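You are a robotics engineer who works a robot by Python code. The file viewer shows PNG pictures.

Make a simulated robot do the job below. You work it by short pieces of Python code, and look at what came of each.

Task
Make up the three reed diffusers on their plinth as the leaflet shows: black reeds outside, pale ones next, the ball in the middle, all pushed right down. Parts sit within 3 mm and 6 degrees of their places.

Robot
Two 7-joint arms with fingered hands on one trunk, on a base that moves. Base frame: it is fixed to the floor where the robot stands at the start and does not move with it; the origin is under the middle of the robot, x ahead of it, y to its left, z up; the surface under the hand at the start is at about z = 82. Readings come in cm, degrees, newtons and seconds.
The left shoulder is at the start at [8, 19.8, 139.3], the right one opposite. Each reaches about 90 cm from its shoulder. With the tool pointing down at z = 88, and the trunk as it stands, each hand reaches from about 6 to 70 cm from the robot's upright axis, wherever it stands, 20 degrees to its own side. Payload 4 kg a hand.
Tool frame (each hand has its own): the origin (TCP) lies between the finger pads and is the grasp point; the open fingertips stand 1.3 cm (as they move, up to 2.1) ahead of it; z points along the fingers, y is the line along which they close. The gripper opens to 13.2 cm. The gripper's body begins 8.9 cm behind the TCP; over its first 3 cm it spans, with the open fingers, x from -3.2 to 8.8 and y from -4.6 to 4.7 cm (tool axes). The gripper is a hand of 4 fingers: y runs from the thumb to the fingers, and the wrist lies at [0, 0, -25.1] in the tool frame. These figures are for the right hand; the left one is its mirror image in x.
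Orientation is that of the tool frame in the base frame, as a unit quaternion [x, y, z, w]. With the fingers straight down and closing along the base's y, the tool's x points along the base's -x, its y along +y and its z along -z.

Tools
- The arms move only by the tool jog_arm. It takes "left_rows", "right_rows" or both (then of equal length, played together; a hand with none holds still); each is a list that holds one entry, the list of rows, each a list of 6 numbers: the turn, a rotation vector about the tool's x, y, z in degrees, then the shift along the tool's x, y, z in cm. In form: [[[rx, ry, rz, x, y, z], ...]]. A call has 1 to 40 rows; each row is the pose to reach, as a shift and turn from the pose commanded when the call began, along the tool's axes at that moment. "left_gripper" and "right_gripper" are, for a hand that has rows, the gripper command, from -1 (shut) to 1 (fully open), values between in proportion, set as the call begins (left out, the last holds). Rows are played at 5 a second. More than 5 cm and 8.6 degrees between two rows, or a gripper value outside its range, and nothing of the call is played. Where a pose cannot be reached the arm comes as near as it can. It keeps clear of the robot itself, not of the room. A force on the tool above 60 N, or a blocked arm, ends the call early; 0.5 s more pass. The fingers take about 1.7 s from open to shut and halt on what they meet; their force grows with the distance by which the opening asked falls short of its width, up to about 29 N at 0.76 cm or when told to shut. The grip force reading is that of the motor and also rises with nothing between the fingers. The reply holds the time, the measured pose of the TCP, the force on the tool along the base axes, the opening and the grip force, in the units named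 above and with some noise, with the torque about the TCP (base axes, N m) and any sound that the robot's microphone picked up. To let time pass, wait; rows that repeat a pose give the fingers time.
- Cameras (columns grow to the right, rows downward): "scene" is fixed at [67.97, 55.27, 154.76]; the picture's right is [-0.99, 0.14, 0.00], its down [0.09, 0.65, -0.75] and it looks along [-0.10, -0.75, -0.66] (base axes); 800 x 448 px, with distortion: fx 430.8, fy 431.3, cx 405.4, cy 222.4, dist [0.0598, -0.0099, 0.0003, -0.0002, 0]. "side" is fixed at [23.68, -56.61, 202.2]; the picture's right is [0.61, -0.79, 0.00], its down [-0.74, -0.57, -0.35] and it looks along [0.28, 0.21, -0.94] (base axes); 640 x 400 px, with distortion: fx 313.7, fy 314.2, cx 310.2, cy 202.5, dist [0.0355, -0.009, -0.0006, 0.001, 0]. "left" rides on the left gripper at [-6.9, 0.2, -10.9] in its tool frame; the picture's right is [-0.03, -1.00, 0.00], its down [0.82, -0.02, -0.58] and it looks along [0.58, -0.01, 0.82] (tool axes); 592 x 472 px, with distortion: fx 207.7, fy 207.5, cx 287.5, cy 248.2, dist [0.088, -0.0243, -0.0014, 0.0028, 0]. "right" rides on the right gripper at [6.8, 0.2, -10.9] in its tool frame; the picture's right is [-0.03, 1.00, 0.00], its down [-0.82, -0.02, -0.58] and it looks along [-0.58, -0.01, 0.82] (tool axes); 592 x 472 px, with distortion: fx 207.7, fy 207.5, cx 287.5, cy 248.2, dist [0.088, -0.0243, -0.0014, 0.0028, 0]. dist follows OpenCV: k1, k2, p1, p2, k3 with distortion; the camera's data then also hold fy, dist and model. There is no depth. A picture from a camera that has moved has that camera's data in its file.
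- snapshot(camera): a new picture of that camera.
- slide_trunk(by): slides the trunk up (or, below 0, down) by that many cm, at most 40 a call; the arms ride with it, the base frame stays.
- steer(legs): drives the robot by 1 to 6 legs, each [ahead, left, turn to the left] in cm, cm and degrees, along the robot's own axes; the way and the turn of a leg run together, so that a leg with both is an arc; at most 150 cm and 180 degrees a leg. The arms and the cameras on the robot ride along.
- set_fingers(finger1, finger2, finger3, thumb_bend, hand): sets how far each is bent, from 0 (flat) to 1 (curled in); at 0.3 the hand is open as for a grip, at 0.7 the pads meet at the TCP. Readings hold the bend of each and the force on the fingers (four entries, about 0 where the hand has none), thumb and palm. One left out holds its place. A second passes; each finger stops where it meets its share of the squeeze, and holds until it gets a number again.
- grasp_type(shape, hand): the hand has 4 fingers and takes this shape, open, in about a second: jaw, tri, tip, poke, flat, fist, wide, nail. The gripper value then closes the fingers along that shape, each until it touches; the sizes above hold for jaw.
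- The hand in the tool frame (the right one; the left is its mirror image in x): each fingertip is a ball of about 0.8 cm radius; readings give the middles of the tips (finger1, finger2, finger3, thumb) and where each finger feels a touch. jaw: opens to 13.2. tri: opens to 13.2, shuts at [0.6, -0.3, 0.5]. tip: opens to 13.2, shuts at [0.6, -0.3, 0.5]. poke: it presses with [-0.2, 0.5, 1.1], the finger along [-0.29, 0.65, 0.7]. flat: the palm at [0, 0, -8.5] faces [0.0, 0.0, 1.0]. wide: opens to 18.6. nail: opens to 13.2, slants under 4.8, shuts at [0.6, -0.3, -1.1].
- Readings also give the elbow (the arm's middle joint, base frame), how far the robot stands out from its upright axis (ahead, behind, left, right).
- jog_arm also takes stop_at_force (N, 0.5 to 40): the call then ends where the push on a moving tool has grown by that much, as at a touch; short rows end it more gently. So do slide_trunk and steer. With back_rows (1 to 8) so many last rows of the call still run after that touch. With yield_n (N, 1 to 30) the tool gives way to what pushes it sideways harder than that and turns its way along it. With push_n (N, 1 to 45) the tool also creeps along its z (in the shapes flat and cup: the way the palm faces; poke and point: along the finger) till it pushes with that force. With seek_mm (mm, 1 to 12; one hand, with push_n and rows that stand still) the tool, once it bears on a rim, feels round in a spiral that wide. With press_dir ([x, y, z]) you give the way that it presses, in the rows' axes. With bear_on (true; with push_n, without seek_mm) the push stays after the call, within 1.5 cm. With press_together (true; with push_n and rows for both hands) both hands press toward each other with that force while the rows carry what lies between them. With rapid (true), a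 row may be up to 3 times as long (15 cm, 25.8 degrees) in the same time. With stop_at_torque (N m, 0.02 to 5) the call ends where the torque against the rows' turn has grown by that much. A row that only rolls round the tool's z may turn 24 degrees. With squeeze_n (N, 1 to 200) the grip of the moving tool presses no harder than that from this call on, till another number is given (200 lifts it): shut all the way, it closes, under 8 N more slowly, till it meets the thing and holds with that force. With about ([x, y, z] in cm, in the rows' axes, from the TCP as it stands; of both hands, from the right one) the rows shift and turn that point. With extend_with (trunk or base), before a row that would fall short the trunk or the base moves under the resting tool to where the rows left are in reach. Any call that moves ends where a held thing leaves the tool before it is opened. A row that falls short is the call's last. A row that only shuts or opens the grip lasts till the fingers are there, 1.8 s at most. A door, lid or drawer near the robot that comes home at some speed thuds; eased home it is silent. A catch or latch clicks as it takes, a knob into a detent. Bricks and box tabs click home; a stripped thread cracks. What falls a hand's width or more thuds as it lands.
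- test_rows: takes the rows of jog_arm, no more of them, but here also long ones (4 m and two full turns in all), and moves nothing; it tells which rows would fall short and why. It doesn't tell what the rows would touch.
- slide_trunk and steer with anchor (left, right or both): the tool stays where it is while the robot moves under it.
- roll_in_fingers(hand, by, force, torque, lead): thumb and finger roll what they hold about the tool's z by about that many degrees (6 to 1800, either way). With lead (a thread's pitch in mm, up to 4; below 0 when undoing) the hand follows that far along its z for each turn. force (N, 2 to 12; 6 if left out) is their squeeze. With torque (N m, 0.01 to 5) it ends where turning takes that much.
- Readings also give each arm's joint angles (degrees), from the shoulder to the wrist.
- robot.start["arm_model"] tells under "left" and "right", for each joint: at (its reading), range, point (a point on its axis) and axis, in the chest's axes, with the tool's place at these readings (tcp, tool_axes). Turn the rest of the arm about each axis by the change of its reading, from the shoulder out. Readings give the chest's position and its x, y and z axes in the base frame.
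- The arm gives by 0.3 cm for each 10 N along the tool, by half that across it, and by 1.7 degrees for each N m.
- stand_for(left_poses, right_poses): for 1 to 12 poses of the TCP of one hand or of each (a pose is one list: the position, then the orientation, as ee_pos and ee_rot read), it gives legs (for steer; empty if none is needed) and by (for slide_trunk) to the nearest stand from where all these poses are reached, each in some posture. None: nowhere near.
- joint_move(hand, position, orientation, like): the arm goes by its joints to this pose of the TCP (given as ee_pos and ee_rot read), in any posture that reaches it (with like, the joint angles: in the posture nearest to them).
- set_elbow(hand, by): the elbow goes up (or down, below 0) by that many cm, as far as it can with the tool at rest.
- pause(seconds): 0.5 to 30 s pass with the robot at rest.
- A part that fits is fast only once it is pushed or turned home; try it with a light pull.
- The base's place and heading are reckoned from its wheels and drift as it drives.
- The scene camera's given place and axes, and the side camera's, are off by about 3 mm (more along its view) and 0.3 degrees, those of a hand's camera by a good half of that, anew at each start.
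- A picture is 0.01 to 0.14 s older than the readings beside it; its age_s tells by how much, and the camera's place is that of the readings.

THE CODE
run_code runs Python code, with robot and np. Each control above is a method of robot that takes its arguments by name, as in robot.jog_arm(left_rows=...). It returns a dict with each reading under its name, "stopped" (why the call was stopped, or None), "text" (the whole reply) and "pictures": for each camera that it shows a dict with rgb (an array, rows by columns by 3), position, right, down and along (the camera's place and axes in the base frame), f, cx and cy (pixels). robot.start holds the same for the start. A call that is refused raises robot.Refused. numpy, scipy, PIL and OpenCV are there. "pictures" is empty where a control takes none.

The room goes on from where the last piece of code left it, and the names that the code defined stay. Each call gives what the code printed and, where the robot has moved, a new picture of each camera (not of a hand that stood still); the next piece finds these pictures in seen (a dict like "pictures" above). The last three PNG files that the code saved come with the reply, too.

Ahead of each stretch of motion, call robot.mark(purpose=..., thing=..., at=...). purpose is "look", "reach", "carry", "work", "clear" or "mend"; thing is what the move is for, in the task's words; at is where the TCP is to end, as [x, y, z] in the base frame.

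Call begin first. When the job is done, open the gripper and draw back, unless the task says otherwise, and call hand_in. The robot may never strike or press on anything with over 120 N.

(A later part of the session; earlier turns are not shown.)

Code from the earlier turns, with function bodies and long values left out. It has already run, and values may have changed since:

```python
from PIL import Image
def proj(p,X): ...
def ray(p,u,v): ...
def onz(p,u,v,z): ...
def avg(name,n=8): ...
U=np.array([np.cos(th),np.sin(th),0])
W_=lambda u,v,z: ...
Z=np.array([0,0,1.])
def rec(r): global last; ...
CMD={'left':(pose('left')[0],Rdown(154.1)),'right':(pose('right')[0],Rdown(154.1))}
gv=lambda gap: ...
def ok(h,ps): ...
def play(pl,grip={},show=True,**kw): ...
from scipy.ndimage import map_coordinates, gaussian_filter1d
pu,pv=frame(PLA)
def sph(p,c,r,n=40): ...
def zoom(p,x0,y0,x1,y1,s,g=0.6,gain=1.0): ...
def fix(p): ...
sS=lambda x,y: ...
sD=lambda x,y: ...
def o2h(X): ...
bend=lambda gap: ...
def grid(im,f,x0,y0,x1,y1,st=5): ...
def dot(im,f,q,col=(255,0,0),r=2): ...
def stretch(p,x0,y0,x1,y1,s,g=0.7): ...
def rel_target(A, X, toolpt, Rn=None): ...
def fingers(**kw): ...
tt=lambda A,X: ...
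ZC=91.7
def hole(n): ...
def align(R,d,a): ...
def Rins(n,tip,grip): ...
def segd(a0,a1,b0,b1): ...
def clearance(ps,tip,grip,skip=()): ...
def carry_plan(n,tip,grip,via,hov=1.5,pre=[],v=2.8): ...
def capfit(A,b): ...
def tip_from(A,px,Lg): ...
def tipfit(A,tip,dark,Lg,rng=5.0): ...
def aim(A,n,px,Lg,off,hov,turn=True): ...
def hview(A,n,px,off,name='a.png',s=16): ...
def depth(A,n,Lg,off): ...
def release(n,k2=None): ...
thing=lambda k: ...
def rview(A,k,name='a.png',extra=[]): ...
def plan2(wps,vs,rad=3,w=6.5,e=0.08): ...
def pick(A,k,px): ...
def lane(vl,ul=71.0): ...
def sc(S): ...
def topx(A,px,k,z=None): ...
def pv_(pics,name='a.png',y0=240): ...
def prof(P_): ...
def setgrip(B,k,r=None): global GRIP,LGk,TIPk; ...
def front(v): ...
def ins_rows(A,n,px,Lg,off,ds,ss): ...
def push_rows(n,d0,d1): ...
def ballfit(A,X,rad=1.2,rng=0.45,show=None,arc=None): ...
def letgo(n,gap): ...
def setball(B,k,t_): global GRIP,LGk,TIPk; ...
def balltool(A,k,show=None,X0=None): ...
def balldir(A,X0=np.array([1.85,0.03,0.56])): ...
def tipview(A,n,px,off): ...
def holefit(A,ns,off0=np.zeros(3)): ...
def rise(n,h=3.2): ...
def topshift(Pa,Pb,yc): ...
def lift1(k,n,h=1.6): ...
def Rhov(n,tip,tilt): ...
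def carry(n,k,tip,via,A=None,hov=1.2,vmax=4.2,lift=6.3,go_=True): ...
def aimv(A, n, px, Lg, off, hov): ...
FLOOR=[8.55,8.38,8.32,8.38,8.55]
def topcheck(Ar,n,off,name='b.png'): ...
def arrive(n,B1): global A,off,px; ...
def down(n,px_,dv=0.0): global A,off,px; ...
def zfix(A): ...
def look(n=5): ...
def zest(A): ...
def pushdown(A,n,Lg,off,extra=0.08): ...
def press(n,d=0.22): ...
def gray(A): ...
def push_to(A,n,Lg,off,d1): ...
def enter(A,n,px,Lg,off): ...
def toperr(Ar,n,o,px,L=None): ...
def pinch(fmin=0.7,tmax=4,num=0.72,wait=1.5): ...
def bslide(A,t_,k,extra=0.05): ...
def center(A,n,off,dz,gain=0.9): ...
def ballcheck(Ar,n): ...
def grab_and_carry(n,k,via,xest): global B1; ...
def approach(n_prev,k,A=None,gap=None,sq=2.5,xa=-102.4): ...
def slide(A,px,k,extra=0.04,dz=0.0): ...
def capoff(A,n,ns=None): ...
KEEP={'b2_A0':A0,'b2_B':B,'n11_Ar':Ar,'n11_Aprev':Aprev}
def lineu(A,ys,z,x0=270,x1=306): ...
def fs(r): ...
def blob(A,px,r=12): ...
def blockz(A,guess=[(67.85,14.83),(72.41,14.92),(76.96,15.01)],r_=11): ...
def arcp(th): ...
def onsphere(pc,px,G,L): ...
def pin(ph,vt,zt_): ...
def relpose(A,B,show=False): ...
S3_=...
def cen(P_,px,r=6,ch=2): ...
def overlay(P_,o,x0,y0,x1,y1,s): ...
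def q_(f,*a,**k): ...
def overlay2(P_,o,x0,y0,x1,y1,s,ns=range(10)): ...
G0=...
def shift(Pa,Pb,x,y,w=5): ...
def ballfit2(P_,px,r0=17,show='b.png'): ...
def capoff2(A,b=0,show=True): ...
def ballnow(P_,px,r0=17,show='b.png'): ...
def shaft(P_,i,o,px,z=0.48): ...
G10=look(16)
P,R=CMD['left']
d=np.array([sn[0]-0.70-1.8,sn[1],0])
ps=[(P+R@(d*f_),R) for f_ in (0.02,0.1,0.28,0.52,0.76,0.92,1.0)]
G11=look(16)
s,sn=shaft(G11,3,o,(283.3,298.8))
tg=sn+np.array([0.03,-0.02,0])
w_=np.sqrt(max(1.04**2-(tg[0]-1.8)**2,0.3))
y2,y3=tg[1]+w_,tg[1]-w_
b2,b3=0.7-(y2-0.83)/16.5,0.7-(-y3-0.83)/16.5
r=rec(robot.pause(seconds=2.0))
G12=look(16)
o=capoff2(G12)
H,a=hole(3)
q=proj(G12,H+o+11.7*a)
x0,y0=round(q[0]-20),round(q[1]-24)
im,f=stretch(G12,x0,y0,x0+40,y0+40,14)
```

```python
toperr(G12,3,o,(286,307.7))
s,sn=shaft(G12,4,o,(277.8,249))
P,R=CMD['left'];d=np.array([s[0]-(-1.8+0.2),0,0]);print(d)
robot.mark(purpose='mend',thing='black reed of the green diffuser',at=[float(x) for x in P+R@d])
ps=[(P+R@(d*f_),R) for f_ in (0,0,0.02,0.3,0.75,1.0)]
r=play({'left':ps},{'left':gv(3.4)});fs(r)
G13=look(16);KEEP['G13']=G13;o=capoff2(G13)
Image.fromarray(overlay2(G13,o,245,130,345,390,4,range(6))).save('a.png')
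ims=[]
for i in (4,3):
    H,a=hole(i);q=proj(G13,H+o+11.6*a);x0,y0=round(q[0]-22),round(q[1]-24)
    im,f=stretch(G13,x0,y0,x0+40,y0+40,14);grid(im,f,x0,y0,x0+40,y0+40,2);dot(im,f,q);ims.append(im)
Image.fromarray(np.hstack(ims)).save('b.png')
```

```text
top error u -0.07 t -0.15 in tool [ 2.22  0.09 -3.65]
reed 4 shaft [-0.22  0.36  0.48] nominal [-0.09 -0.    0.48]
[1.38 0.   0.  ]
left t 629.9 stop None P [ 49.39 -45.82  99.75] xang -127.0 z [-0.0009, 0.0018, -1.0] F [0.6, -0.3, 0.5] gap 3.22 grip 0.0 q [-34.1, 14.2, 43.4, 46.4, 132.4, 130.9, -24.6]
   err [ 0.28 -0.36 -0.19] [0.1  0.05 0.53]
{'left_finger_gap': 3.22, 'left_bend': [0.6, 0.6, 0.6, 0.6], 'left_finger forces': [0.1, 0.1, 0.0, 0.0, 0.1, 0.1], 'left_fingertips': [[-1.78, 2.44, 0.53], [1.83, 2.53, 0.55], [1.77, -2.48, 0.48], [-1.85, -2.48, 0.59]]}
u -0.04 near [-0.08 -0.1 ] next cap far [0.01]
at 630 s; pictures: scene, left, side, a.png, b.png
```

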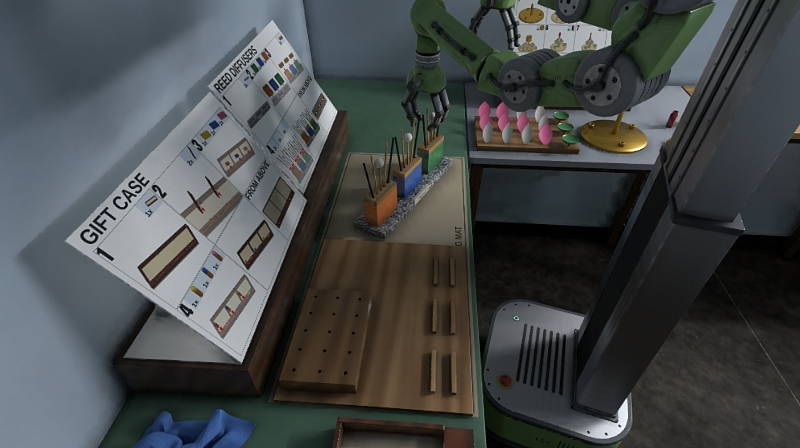

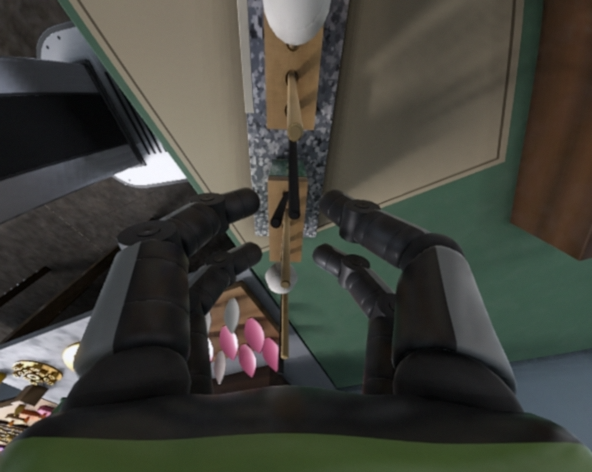

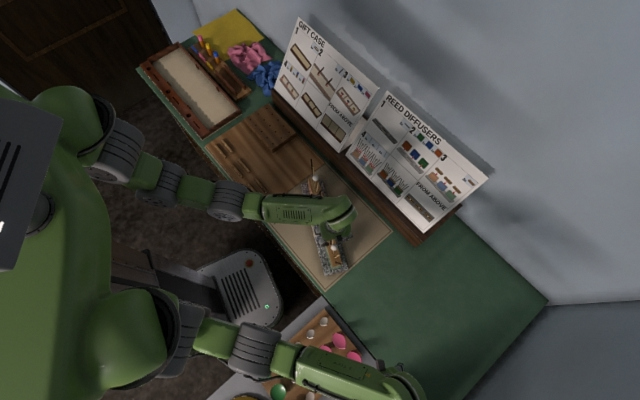

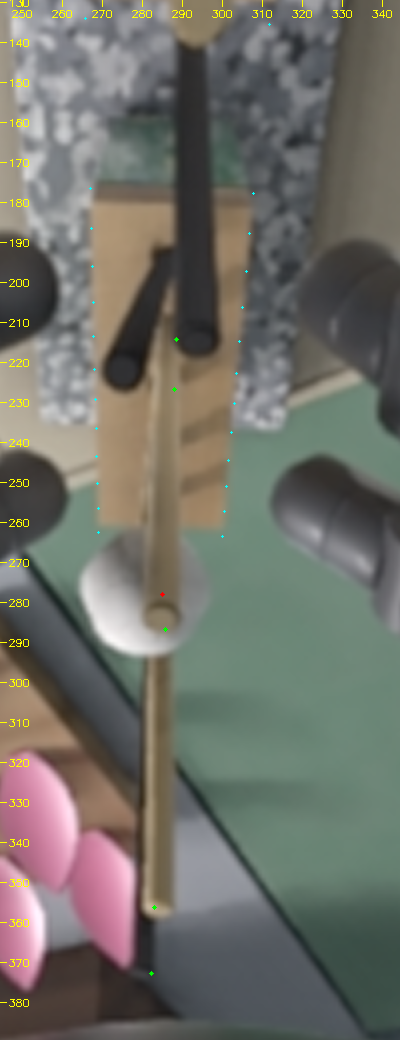

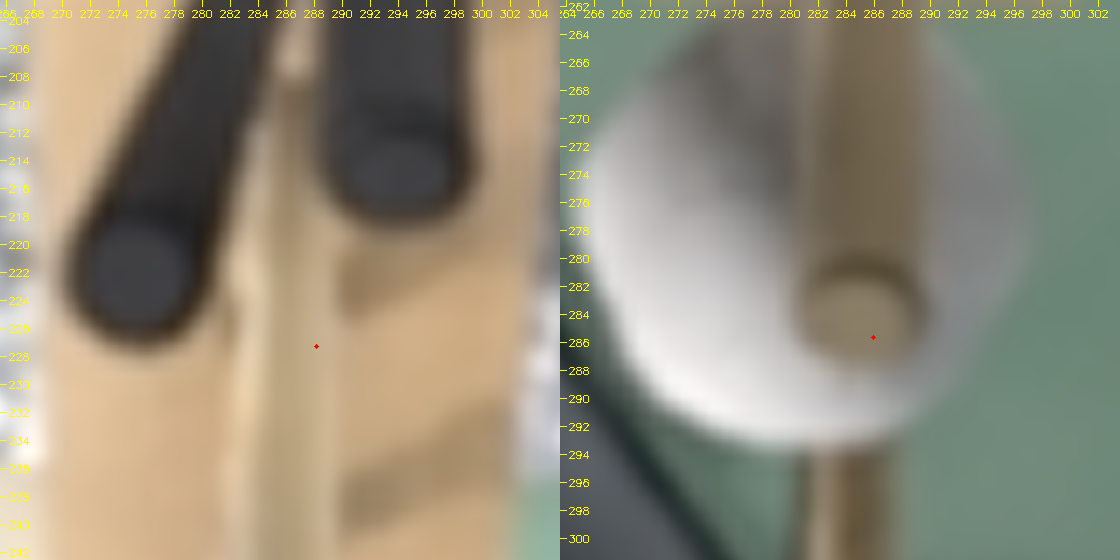

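```python
toperr(G13,3,o,(284.8,284.5));toperr(G13,4,o,(275.4,222.3));toperr(G13,5,o,(294,214.5))
s,sn=shaft(G13,4,o,(275.4,222.3))
dx=(s[0]+1.8)+0.08;y1=sn[1]-0.0+np.sqrt(1.02**2-dx**2);b1=0.7-(y1-0.83)/16.5;print(dx,y1,b1)
r=rec(robot.set_fingers(hand='left',finger1=float(b1)));r=rec(robot.pause(seconds=1.8));fs(r)
G14=look(16);KEEP['G14']=G14;o=capoff2(G14)
ims=[]
for i in (4,3):
    H,a=hole(i);q=proj(G14,H+o+(20.08-FLOOR[i])*a);x0,y0=round(q[0]-22),round(q[1]-24)
    im,f=stretch(G14,x0,y0,x0+40,y0+40,14);grid(im,f,x0,y0,x0+40,y0+40,2);dot(im,f,q);ims.append(im)
Image.fromarray(np.hstack(ims)).save('b.png')
```

```text
top error u -0.06 t 0.15 in tool [ 0.59  0.18 -3.6 ]
top error u -0.53 t 0.17 in tool [-2.52  0.63 -3.14]
top error u 0.21 t 0.01 in tool [-2.91 -0.12 -3.18]
reed 4 shaft [-1.55  0.46  0.48] nominal [-1.43  0.11  0.48]
0.3301315077033817 1.071265660701054 0.6853778387453906
{'left_finger_gap': 2.15, 'left_bend': [0.68, 0.6, 0.6, 0.6], 'left_finger forces': [0.1, 0.0, 0.0, 0.0, 0.0, 0.0], 'left_fingertips': [[-1.81, 1.18, 0.51], [1.83, 2.53, 0.55], [1.77, -2.48, 0.48], [-1.85, -2.48, 0.59]]}
u -0.04 near [-0.06 -0.07] next cap far [0.01]
at 633 s; pictures: scene, left, side, b.png
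```

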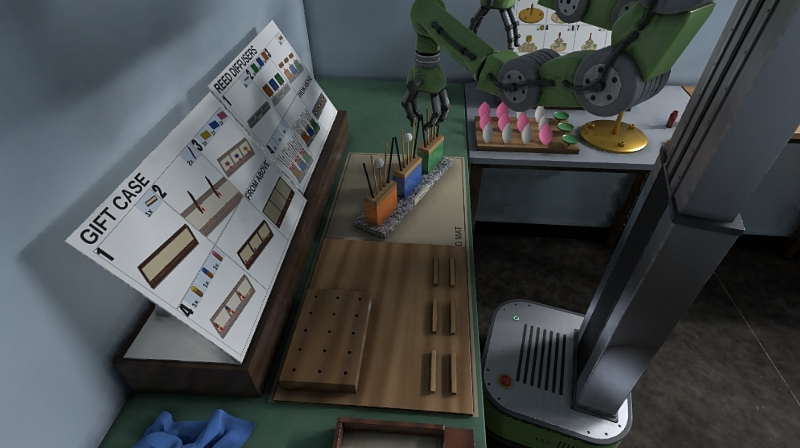

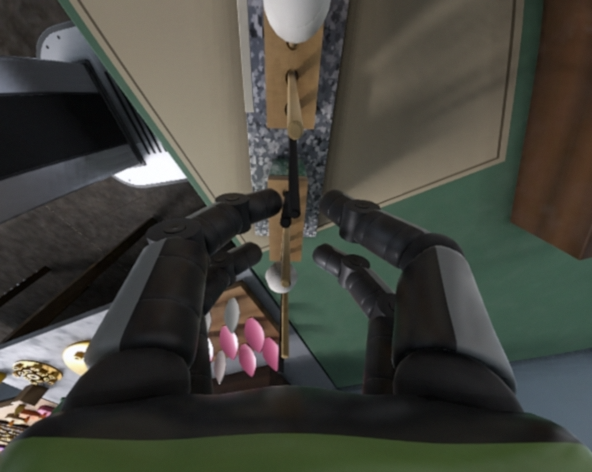

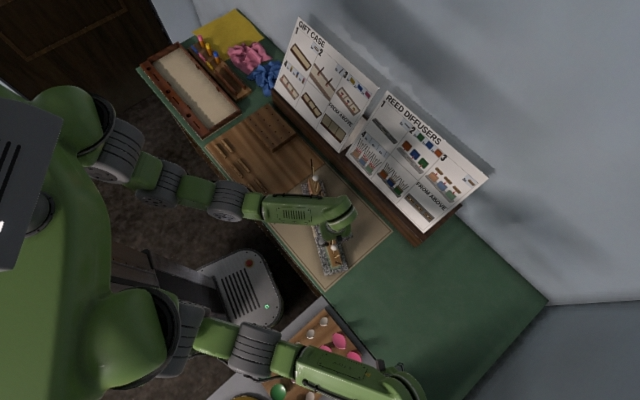

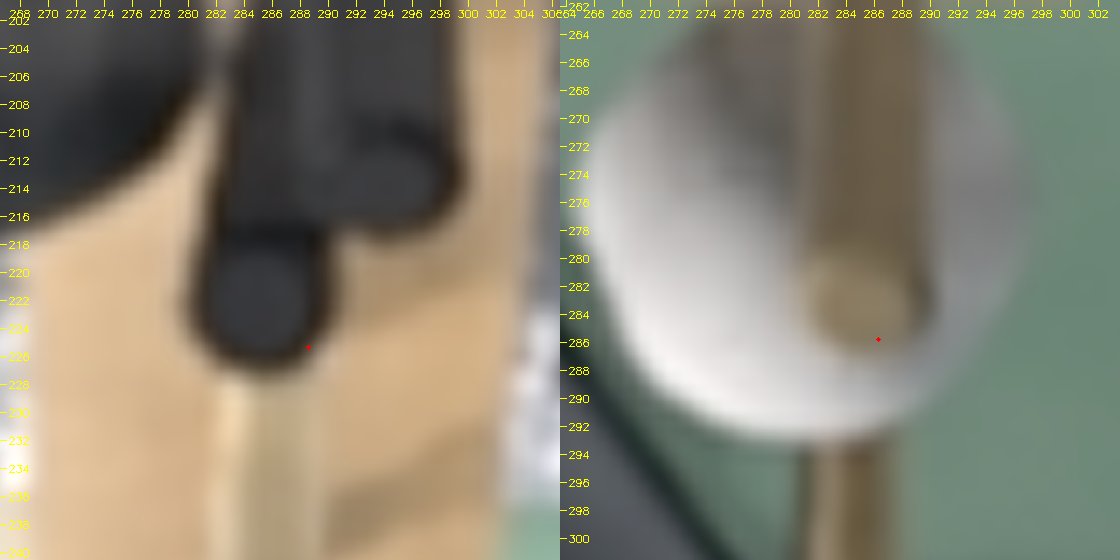

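```python
toperr(G14,4,o,(285.3,222.3))
e,o,Xb=ballnow(G14,(281.2,277.3),15.8,None);tb=tt(G14,Xb)
P,R=CMD['left'];d=np.array([tb[0]-1.82,0.15,0]);print(d)
robot.mark(purpose='mend',thing='ball of the green diffuser',at=[float(x) for x in P+R@d])
ps=[(P+R@(d*f_),R) for f_ in (0,0.05,0.3,0.65,0.9,1.0)]
r=play({'left':ps},{'left':gv(3.6)});fs(r)
G15=look(16);KEEP['G15']=G15;e,o,Xb=ballnow(G15,(283,255),17,'b.png')
Image.fromarray(overlay2(G15,o,245,120,345,380,4,range(6))).save('a.png')
```

```text
top error u -0.14 t 0.12 in tool [-2.52  0.22 -3.13]
u -0.04 near [-0.06 -0.07] next cap far [0.01]
ball px [280.77 276.99] r 16.12 58 u -0.33 v 0.03 tool [3.79 0.46 0.32]
[1.97 0.15 0.  ]
left t 634.7 stop None P [ 48.2  -47.24  99.79] xang -127.1 z [0.0, 0.0, -1.0] F [-0.3, -0.1, 0.1] gap 3.45 grip 0.0 q [-36.3, 16.4, 41.7, 45.6, 132.9, 130.2, -22.1]
   err [ 0.41 -0.31 -0.15] [0.   0.   0.42]
{'left_finger_gap': 3.45, 'left_bend': [0.59, 0.59, 0.59, 0.6], 'left_finger forces': [0.0, 0.0, 0.0, 0.0, 0.1, 0.0], 'left_fingertips': [[-1.81, 2.57, 0.48], [1.79, 2.57, 0.61], [1.79, -2.59, 0.59], [-1.86, -2.57, 0.59]]}
u 0.05 near [-0.12 -0.67] next cap far [-0.04]
ball px [283.45 254.2 ] r 17.04 55 u -0.29 v 0.05 tool [1.81 0.3  0.43]
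at 635 s; pictures: scene, left, side, b.png, a.png
```

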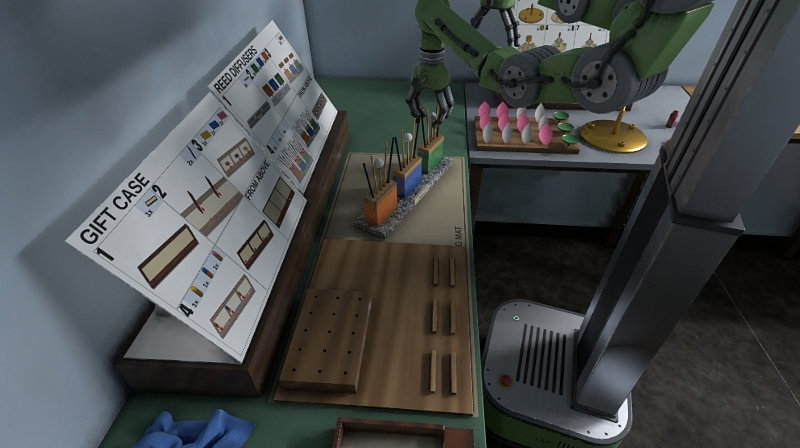

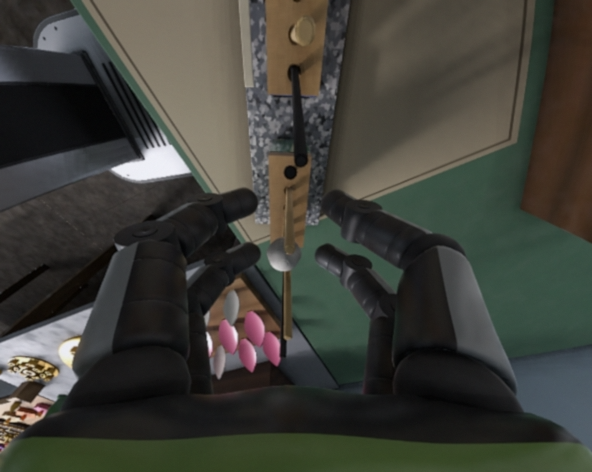

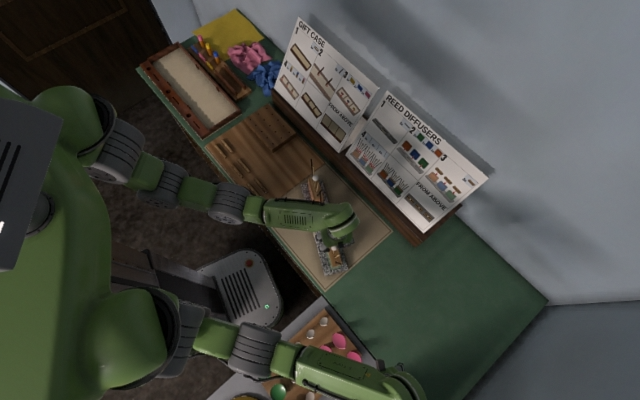

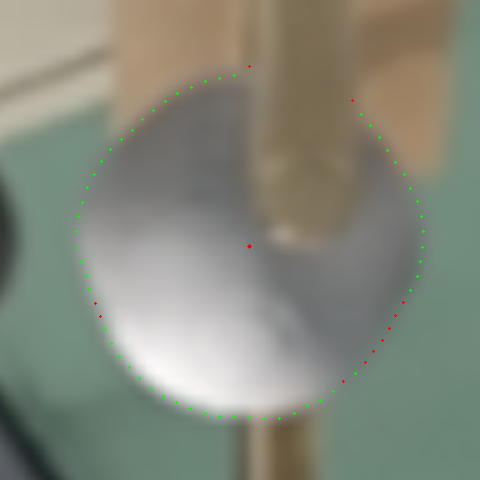

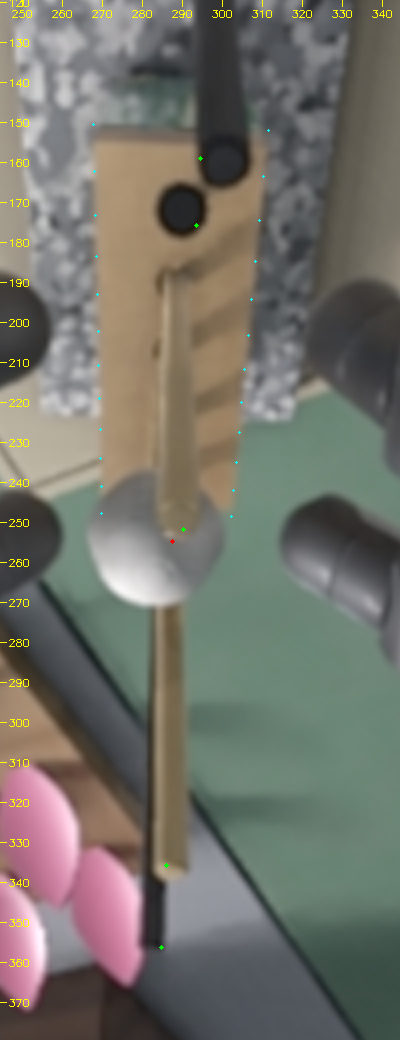

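```python
r=rec(robot.set_fingers(hand='left',finger2=0.641));r=rec(robot.pause(seconds=1.0));fs(r)
G16=look(16);KEEP['G16']=G16;e,o,Xb=ballnow(G16,(288,254),17,'b.png')
Image.fromarray(overlay2(G16,o,245,120,345,380,4,range(6))).save('a.png')
S6_=sc(avg('scene',16));print('cap far',shift(S3_,S6_,442,138,4),'near',shift(S3_,S6_,428,152,4))
```

```text
{'left_finger_gap': 3.63, 'left_bend': [0.59, 0.64, 0.59, 0.6], 'left_finger forces': [0.0, 0.1, 0.1, 0.0, 0.0, 0.0], 'left_fingertips': [[-1.81, 2.57, 0.48], [1.81, 1.83, 0.46], [1.79, -2.59, 0.59], [-1.86, -2.57, 0.59]]}
u 0.06 near [-0.13 -0.67] next cap far [-0.05]
ball px [288.59 254.53] r 17.01 52 u 0.06 v 0.08 tool [ 1.82 -0.05  0.42]
cap far [0.01 0.08] near [ 0. -0.]
at 637 s; pictures: scene, side, b.png, a.png
```

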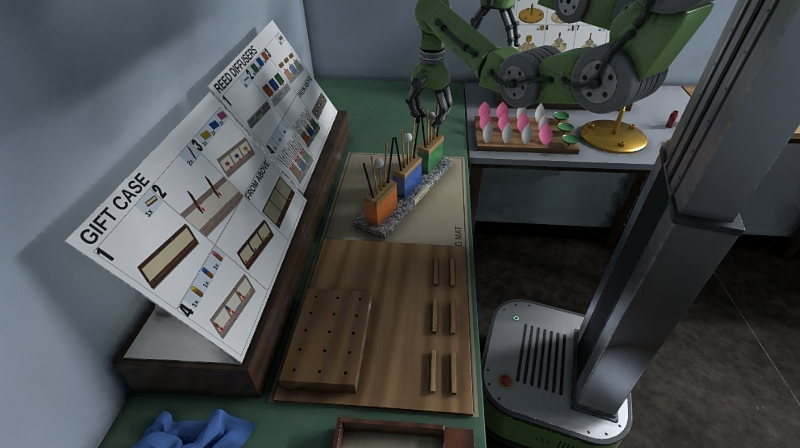

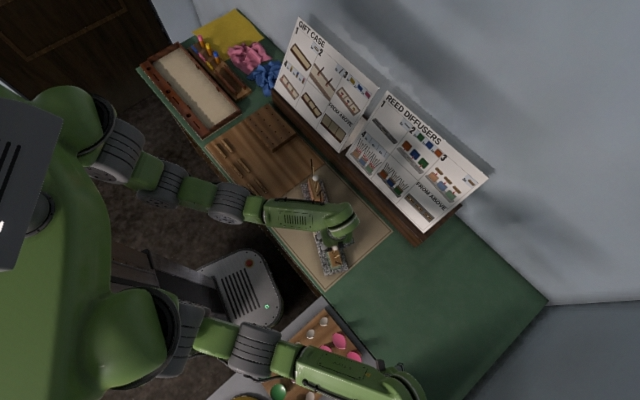

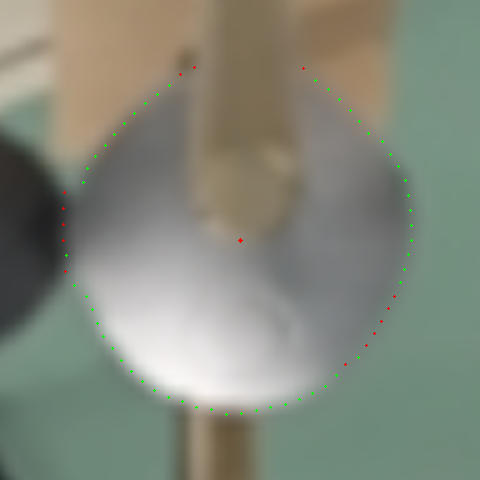

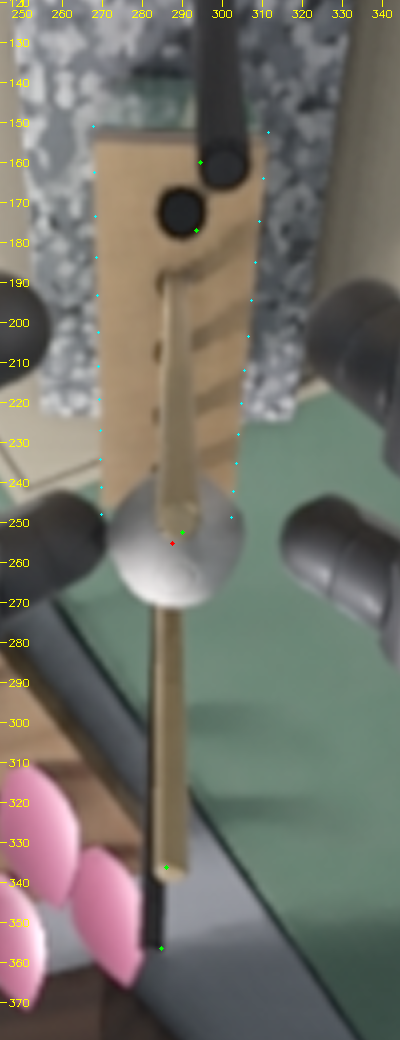

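```python
P,R=CMD['left']
robot.mark(purpose='clear',thing='green diffuser',at=[float(x) for x in P+7.3*Z])
ps=[(P+7.3*f_*Z,R) for f_ in (0,0.04,0.16,0.36,0.6,0.8,0.94,1.0)]
if ok('left',ps):
    r=play({'left':ps},{'left':gv(5.0)},squeeze_n=200);fs(r)
    G17=look(24);KEEP['G17']=G17;o=capoff2(G17)
    Image.fromarray(overlay2(G17,o,250,20,330,340,3,range(15))).save('a.png')
    ims=[]
    for i in (0,1,2,3,4,6,7,8):
        H,a=hole(i);q=proj(G17,H+o+(7.7 if i%5==2 else 20.08-FLOOR[i%5])*a);m=14 if i!=7 else 28;x0,y0=round(q[0]-m),max(0,round(q[1]-m))
        im,f=stretch(G17,x0,y0,x0+2*m,y0+2*m,168//m);grid(im,f,x0,y0,x0+2*m,y0+2*m,4 if i!=7 else 8);dot(im,f,q);ims.append(im);print(i,q)
    Image.fromarray(np.vstack([np.hstack(ims[:4]),np.hstack(ims[4:])])).save('b.png')
```

```text
left t 639.2 stop None P [ 48.04 -47.23 107.22] xang -127.0 z [0.0, 0.0, -1.0] F [0.0, -0.9, -0.3] gap 4.83 grip 0.0 q [-36.4, 15.2, 56.2, 39.0, 124.1, 142.7, -30.8]
   err [ 0.25 -0.3  -0.02] [0.   0.   0.53]
{'left_finger_gap': 4.83, 'left_bend': [0.55, 0.55, 0.55, 0.55], 'left_finger forces': [0.1, 0.0, 0.1, 0.0, 0.0, 0.1], 'left_fingertips': [[-1.82, 3.29, 0.48], [1.79, 3.28, 0.64], [1.83, -3.21, 0.61], [-1.87, -3.33, 0.58]]}
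u 0.11 near [ 0.01 -0.66] next cap far [0.08]
0 [286.37 280.33]
1 [287.39 258.67]
2 [288.59 207.77]
3 [290.38 189.95]
4 [292.49 139.53]
6 [296.47  57.41]
7 [298.04 -11.64]
8 [ 307.83 -166.1 ]
at 639 s; pictures: scene, left, side, a.png, b.png
```

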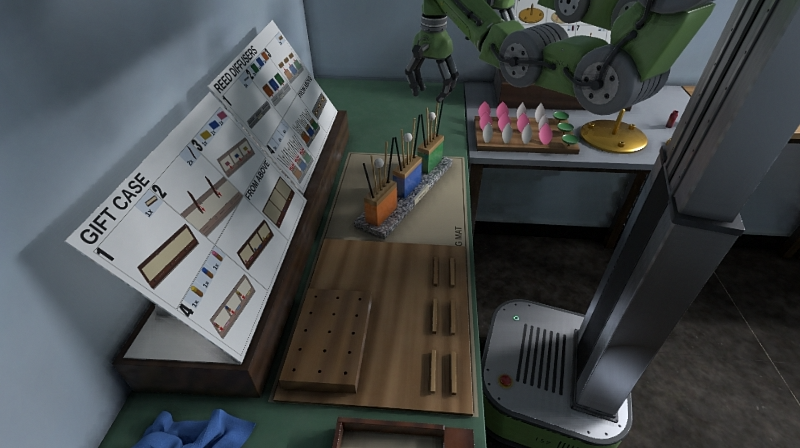

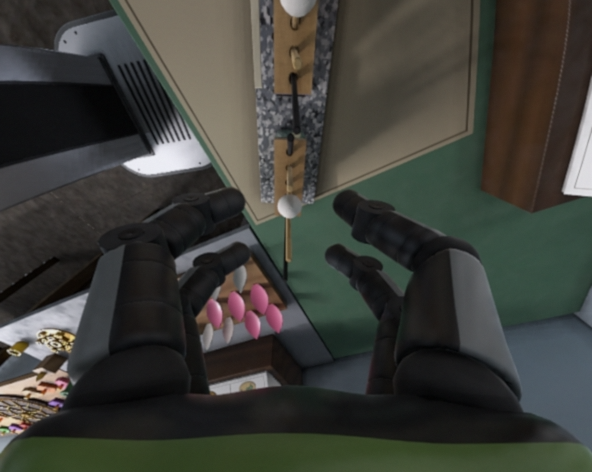

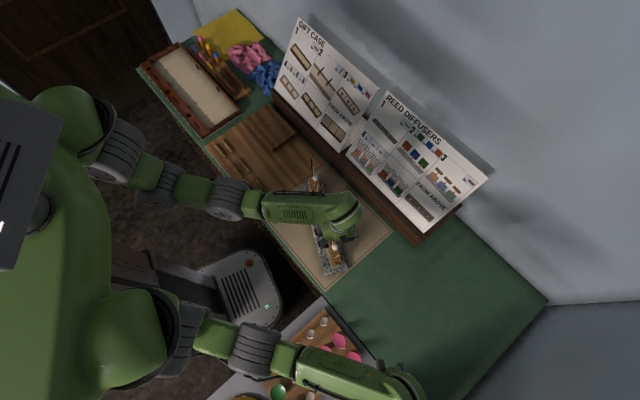

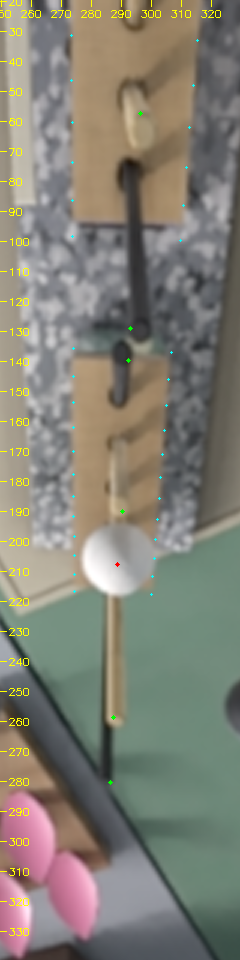

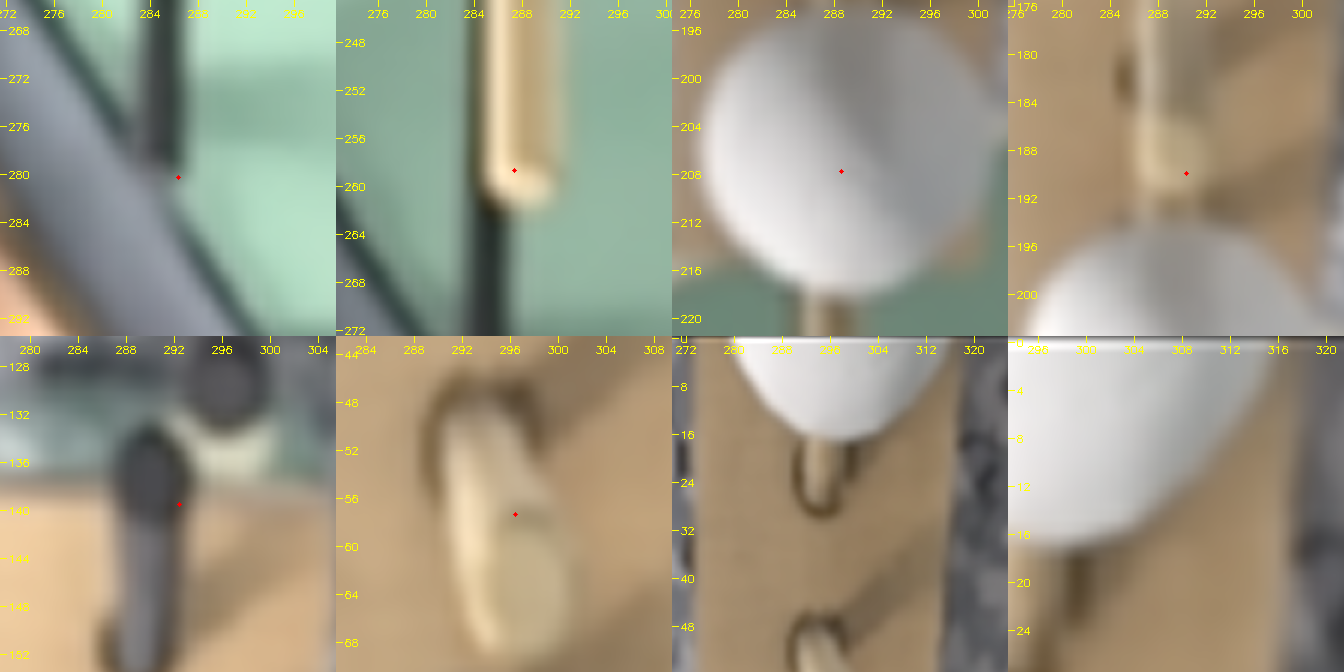

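```python
for i,px_ in [(0,(284.7,279.3)),(1,(288,259.7)),(3,(289.2,188.5)),(4,(290.2,137)),(5,(296,129.5)),(6,(297,63.5))]:
    print(i,end=' ');toperr(G17,i,o,px_)
ballnow(G17,(289,206),12.3,None)
P,R=CMD['left'];done=False
for E in (W_(43,-38,112),W_(45,-40,112),W_(47,-42,113)):
    ps=plan2([(P+2.5*Z-1.5*U,R),(E,R)],[1.5,3.0,2.5],rad=2,e=0.15)
    if ok('left',ps): done=True;break
if done:
    robot.mark(purpose='clear',thing='reed diffusers',at=[float(x) for x in E])
    r=play({'left':ps},{'left':1.0});fs(r)
    S7_=sc(avg('scene',24));D7_=avg('side',16)
    ims=[]
    for S in (S3_,S7_):
        im,f=stretch(S,345,85,460,245,6);grid(im,f,345,85,460,245,10);ims.append(im)
    Image.fromarray(np.hstack(ims)).save('a.png')
    for nm,x,y in [('g cap far',442,138),('g cap near',428,152),('b cap far',419,160),('b cap near',404,176),('o cap far',395,184),('o cap near',377,203),('plinth',450,161),('top0',443,96),('top1',437,99),('top3',426,109),('top4/5',420,116),('top6',414,119),('ball7',408,137),('top8',401,130),('top9/10',394,138),('top11',386,142),('ball12',379,163),('top13',371,156),('top14',363,164)]:
        print(nm,shift(S3_,S7_,x,y,4))
```

```text
0 top error u -0.17 t 0.18 in tool [7.82 0.15 4.29]
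1 top error u 0.06 t -0.13 in tool [ 5.05 -0.1   3.92]
3 top error u -0.09 t 0.10 in tool [-1.45 -0.01  3.92]
4 top error u -0.15 t 0.13 in tool [-4.57  0.02  4.37]
5 top error u 0.19 t -0.02 in tool [-4.98 -0.32  4.34]
6 top error u 0.04 t -0.22 in tool [-7.86 -0.2   3.93]
u 0.11 near [ 0.01 -0.66] next cap far [0.08]
ball px [289.11 205.83] r 12.30 63 u 0.04 v 0.20 tool [ 1.58 -0.12  7.82]
left t 641.0 stop None P [ 34.02 -46.85 111.9 ] xang -127.0 z [0.0027, -0.0009, -1.0] F [0.5, 0.3, -0.4] gap 13.17 grip 0.1 q [-51.6, -0.9, 83.4, 31.7, 117.1, 151.2, -22.4]
   err [ 0.18 -0.5  -0.1 ] [-0.05 -0.15  0.53]
{'left_finger_gap': 13.17, 'left_bend': [0.3, 0.3, 0.3, 0.3], 'left_finger forces': [0.0, 0.1, 0.0, 0.0, 0.1, 0.0], 'left_fingertips': [[-1.75, 7.39, 0.53], [1.75, 7.37, 0.5], [1.77, -7.45, 0.59], [-1.91, -7.43, 0.53]]}
g cap far [0.02 0.04]
g cap near [ 0.04 -0.  ]
b cap far [0.01 0.01]
b cap near [0. 0.]
o cap far [ 0. -0.]
o cap near [-0. -0.]
plinth [-0.  0.]
top0 [-0.   -0.01]
top1 [0. 0.]
top3 [-0.04 -0.17]
top4/5 [-0.04 -0.14]
top6 [-0.06  0.01]
ball7 [0.   0.01]
top8 [ 0.02 -0.01]
top9/10 [-0.04  0.21]
top11 [ 0.01 -0.14]
ball12 [0.   0.03]
top13 [-0.05  0.05]
top14 [-0.16  0.26]
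at 641 s; pictures: scene, left, side, a.png
```

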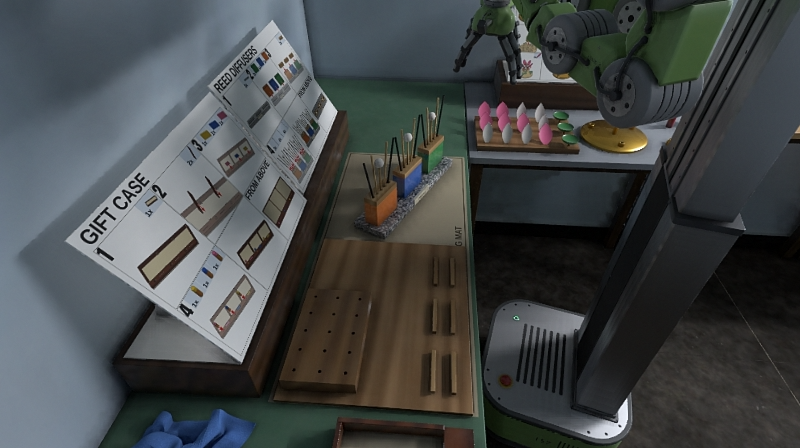

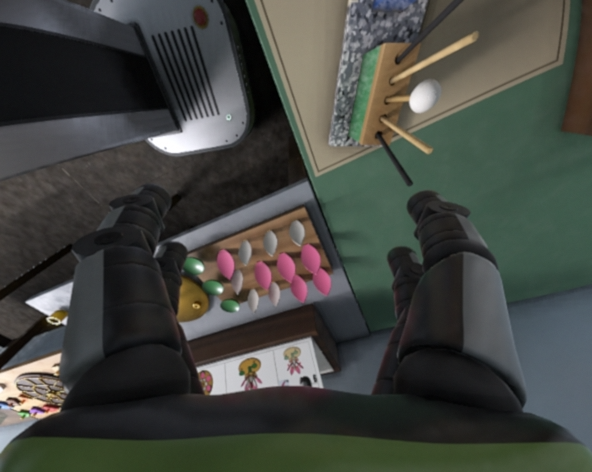

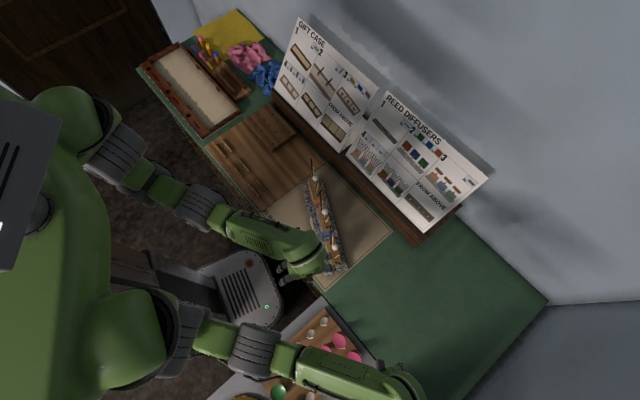

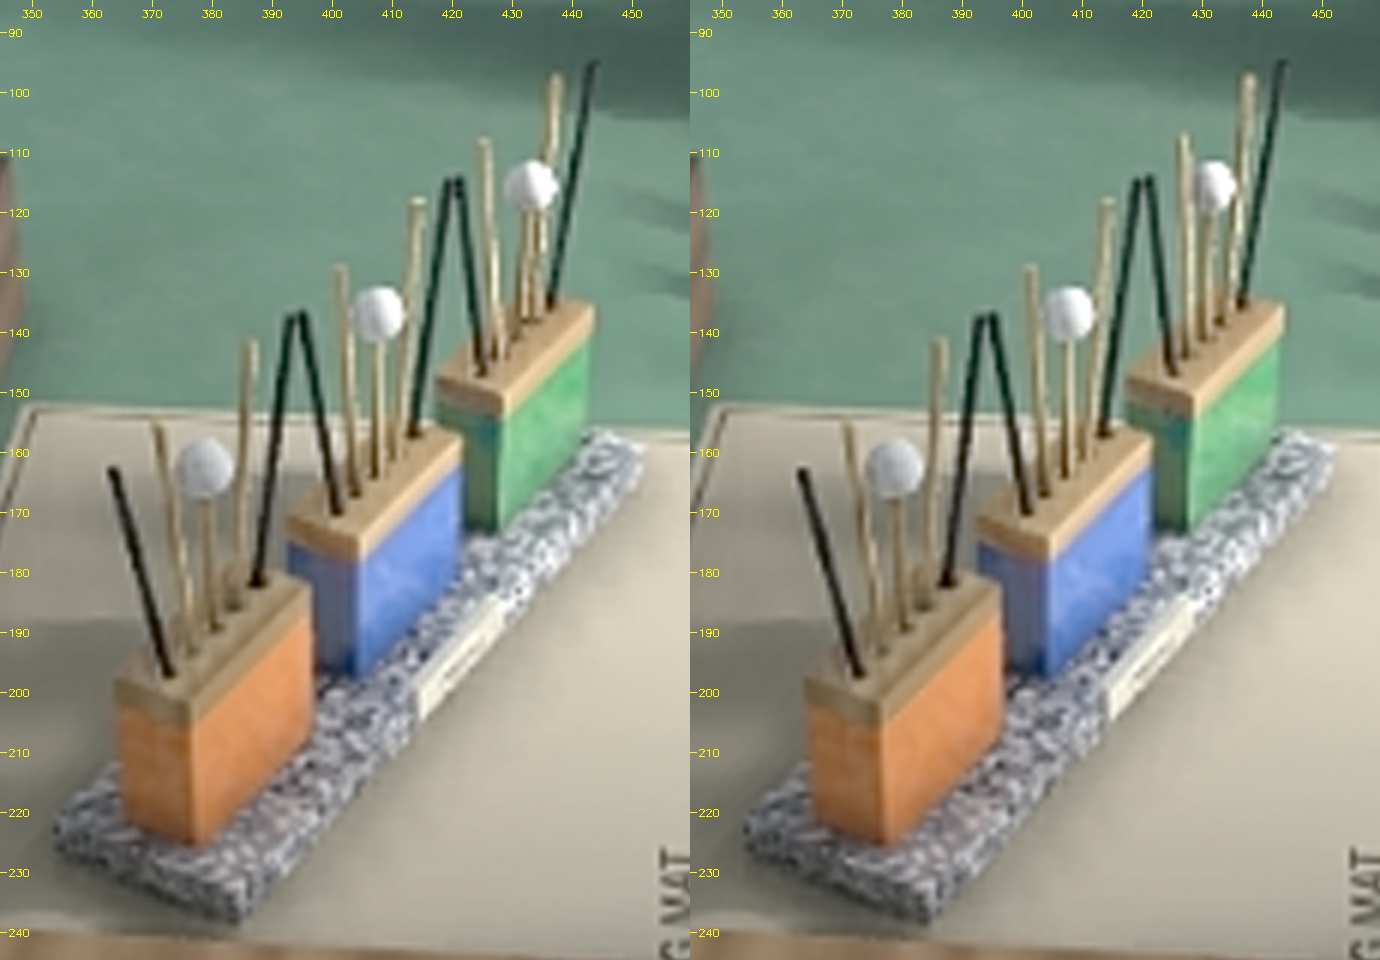

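```python
def shift2(Pa,Pb,x,y,w=4):
    ga=np.asarray(Pa['rgb'],float)[y-15:y+16,x-15:x+16];gb=np.asarray(Pb['rgb'],float)[y-15:y+16,x-15:x+16]
    yy,xx=np.mgrid[15-w:16+w,15-w:16+w].astype(float);A_=ga[15-w:16+w,15-w:16+w];A_=A_-A_.mean((0,1));best=(-9,0,0)
    for dy in np.arange(-2,2.01,0.1):
        for dx in np.arange(-2,2.01,0.1):
            B_=np.stack([map_coordinates(gb[...,c],[yy+dy,xx+dx],order=1) for c in range(3)],-1);B_=B_-B_.mean((0,1))
            c=(A_*B_).sum()/np.linalg.norm(A_)/np.linalg.norm(B_)
            if c>best[0]: best=(c,dx,dy)
    return np.round(best,2)
for nm,x,y in [('g cap far',442,138),('g cap near',428,152),('g cap near-left',419,149),('g bottom',427,172),('b cap far',419,160),('o cap near',377,203),('top0',443,96),('top1',437,99),('top3',426,109),('top4/5',420,116),('top14',363,164)]:
    print(nm,shift2(S3_,S7_,x,y))
G18=look(16)
im,f=stretch(G18,325,0,495,200,5);grid(im,f,325,0,495,200,10)
C=hole(2)[0]
for su in (-1,1):
    for sv in (-1,1): dot(im,f,proj(G18,C+1.8*su*pu+4.6*sv*pv),(0,255,255),2)
for i in range(5):
    H,a=hole(i);dot(im,f,proj(G18,H+a*(7.7 if i==2 else 20.08-FLOOR[i])),(255,0,0),2);dot(im,f,proj(G18,H),(0,255,0),2)
Image.fromarray(im).save('a.png')
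Image.fromarray(stretch(KEEP['n14_Ar'],440,110,592,420,3)[0][:,::1]).rotate(90,expand=True).save('b.png')
```

```text
g cap far [1.  0.1 0.1]
g cap near [0.99 0.1  0.1 ]
g cap near-left [ 0.99  0.   -0.1 ]
g bottom [1. 0. 0.]
b cap far [1. 0. 0.]
o cap near [ 1.   0.  -0.1]
top0 [ 0.87  0.   -0.4 ]
top1 [ 0.91  0.5  -0.4 ]
top3 [ 0.87  1.3  -1.7 ]
top4/5 [ 0.98 -0.1  -0.2 ]
top14 [ 0.99 -0.1   0.4 ]
at 641 s; pictures: a.png, b.png
```

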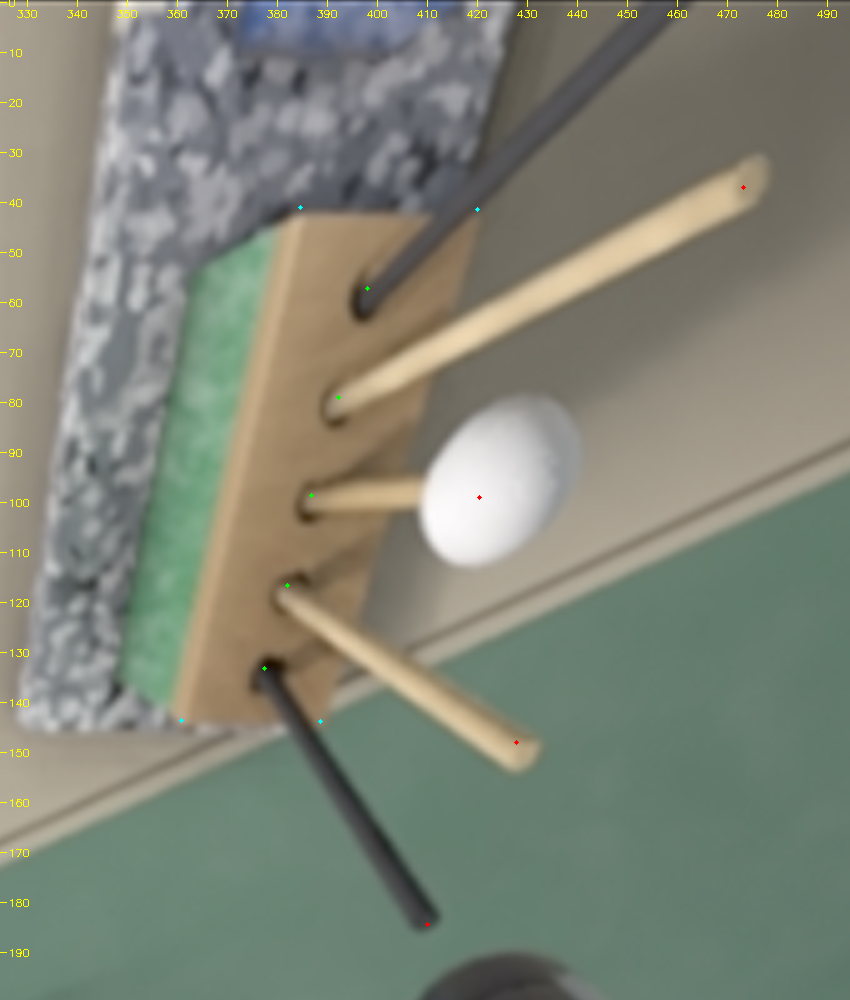

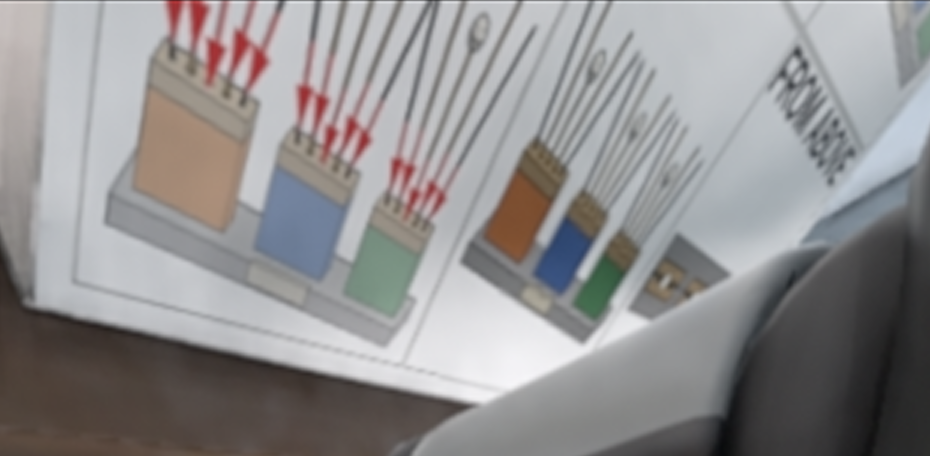

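```python
hp={0:(377.8,134.6),1:(382.3,118.0),2:(386.6,100.0),3:(391.8,80.6),4:(397.6,59.6)}
O=np.array([onz(G18,p[0],p[1],ZC)-hole(i)[0] for i,p in hp.items()]);o18=O.mean(0);print(O@pu,O@pv)
o17=capoff2(G17);o13=capoff2(G13);o16=capoff2(G16);o0=capoff2(G0)
def tri2(obs):
    A_=np.zeros((3,3));b=np.zeros(3)
    for C,w in obs: M=np.eye(3)-np.outer(w,w);A_+=M;b+=M@C
    X=np.linalg.solve(A_,b);return X,[round(float(np.linalg.norm(np.cross(X-C,w))),2) for C,w in obs]
def rr_(P_,o,px): C,w=ray(P_,*px);return C-o,w
C,w,al,ni=ballfit(G18,hole(2)[0]+o18+7.8*Z+0.2*pv,1.15,rng=0.3,show='b.png');X=C+w*1.15/np.sin(al)-o18-hole(2)[0];print('G18 by size',ni,X@pu,X@pv,X[2])
X,res=tri2([(C-o18,w),rr_(G17,o17,(289.11,205.83))]);e=X-hole(2)[0];print('ball u %.2f v %.2f h %.2f'%(e@pu,e@pv,e[2]),res)
for i,p18,p17 in [(0,(409.5,183.5),(284.7,279.3)),(1,(429.7,150.8),(288,259.7)),(3,(475.3,35.5),(289.2,188.5))]:
    X,res=tri2([rr_(G18,o18,p18),rr_(G17,o17,p17)]);H,a=hole(i);e=X-H-a*(20.08-FLOOR[i]);print(i,'u %.2f t %.2f along %.2f'%(e@pu,e@np.cross(a,pu),e@a),res)
S7b=S7_;print([ballfit2(S7_,p,4.4,None)[0] for p in [(431.8,115.6),(407.8,136.8),(378.7,162.6)]])
```

```text
[0.09 0.09 0.02 0.01 0.02] [-0.15 -0.14 -0.13 -0.14 -0.18]
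u 0.11 near [ 0.01 -0.66] next cap far [0.08]
u -0.04 near [-0.08 -0.1 ] next cap far [0.01]
u 0.06 near [-0.13 -0.67] next cap far [-0.05]
u 0.02 near [ 0.08 -0.65] next cap far [0.2]
G18 by size 52 0.6341495714541628 0.34806014629879506 6.811497464641619
ball u 0.03 v 0.34 h 8.00 [0.0, 0.0]
0 u -0.18 t 0.28 along 0.06 [0.01, 0.01]
1 u 0.07 t 0.01 along 0.17 [0.03, 0.03]
3 u -0.09 t 0.15 along 0.25 [0.0, 0.0]
[array([430.74, 115.81]), array([407.26, 136.99]), array([378.66, 162.59])]
at 641 s; pictures: b.png
```

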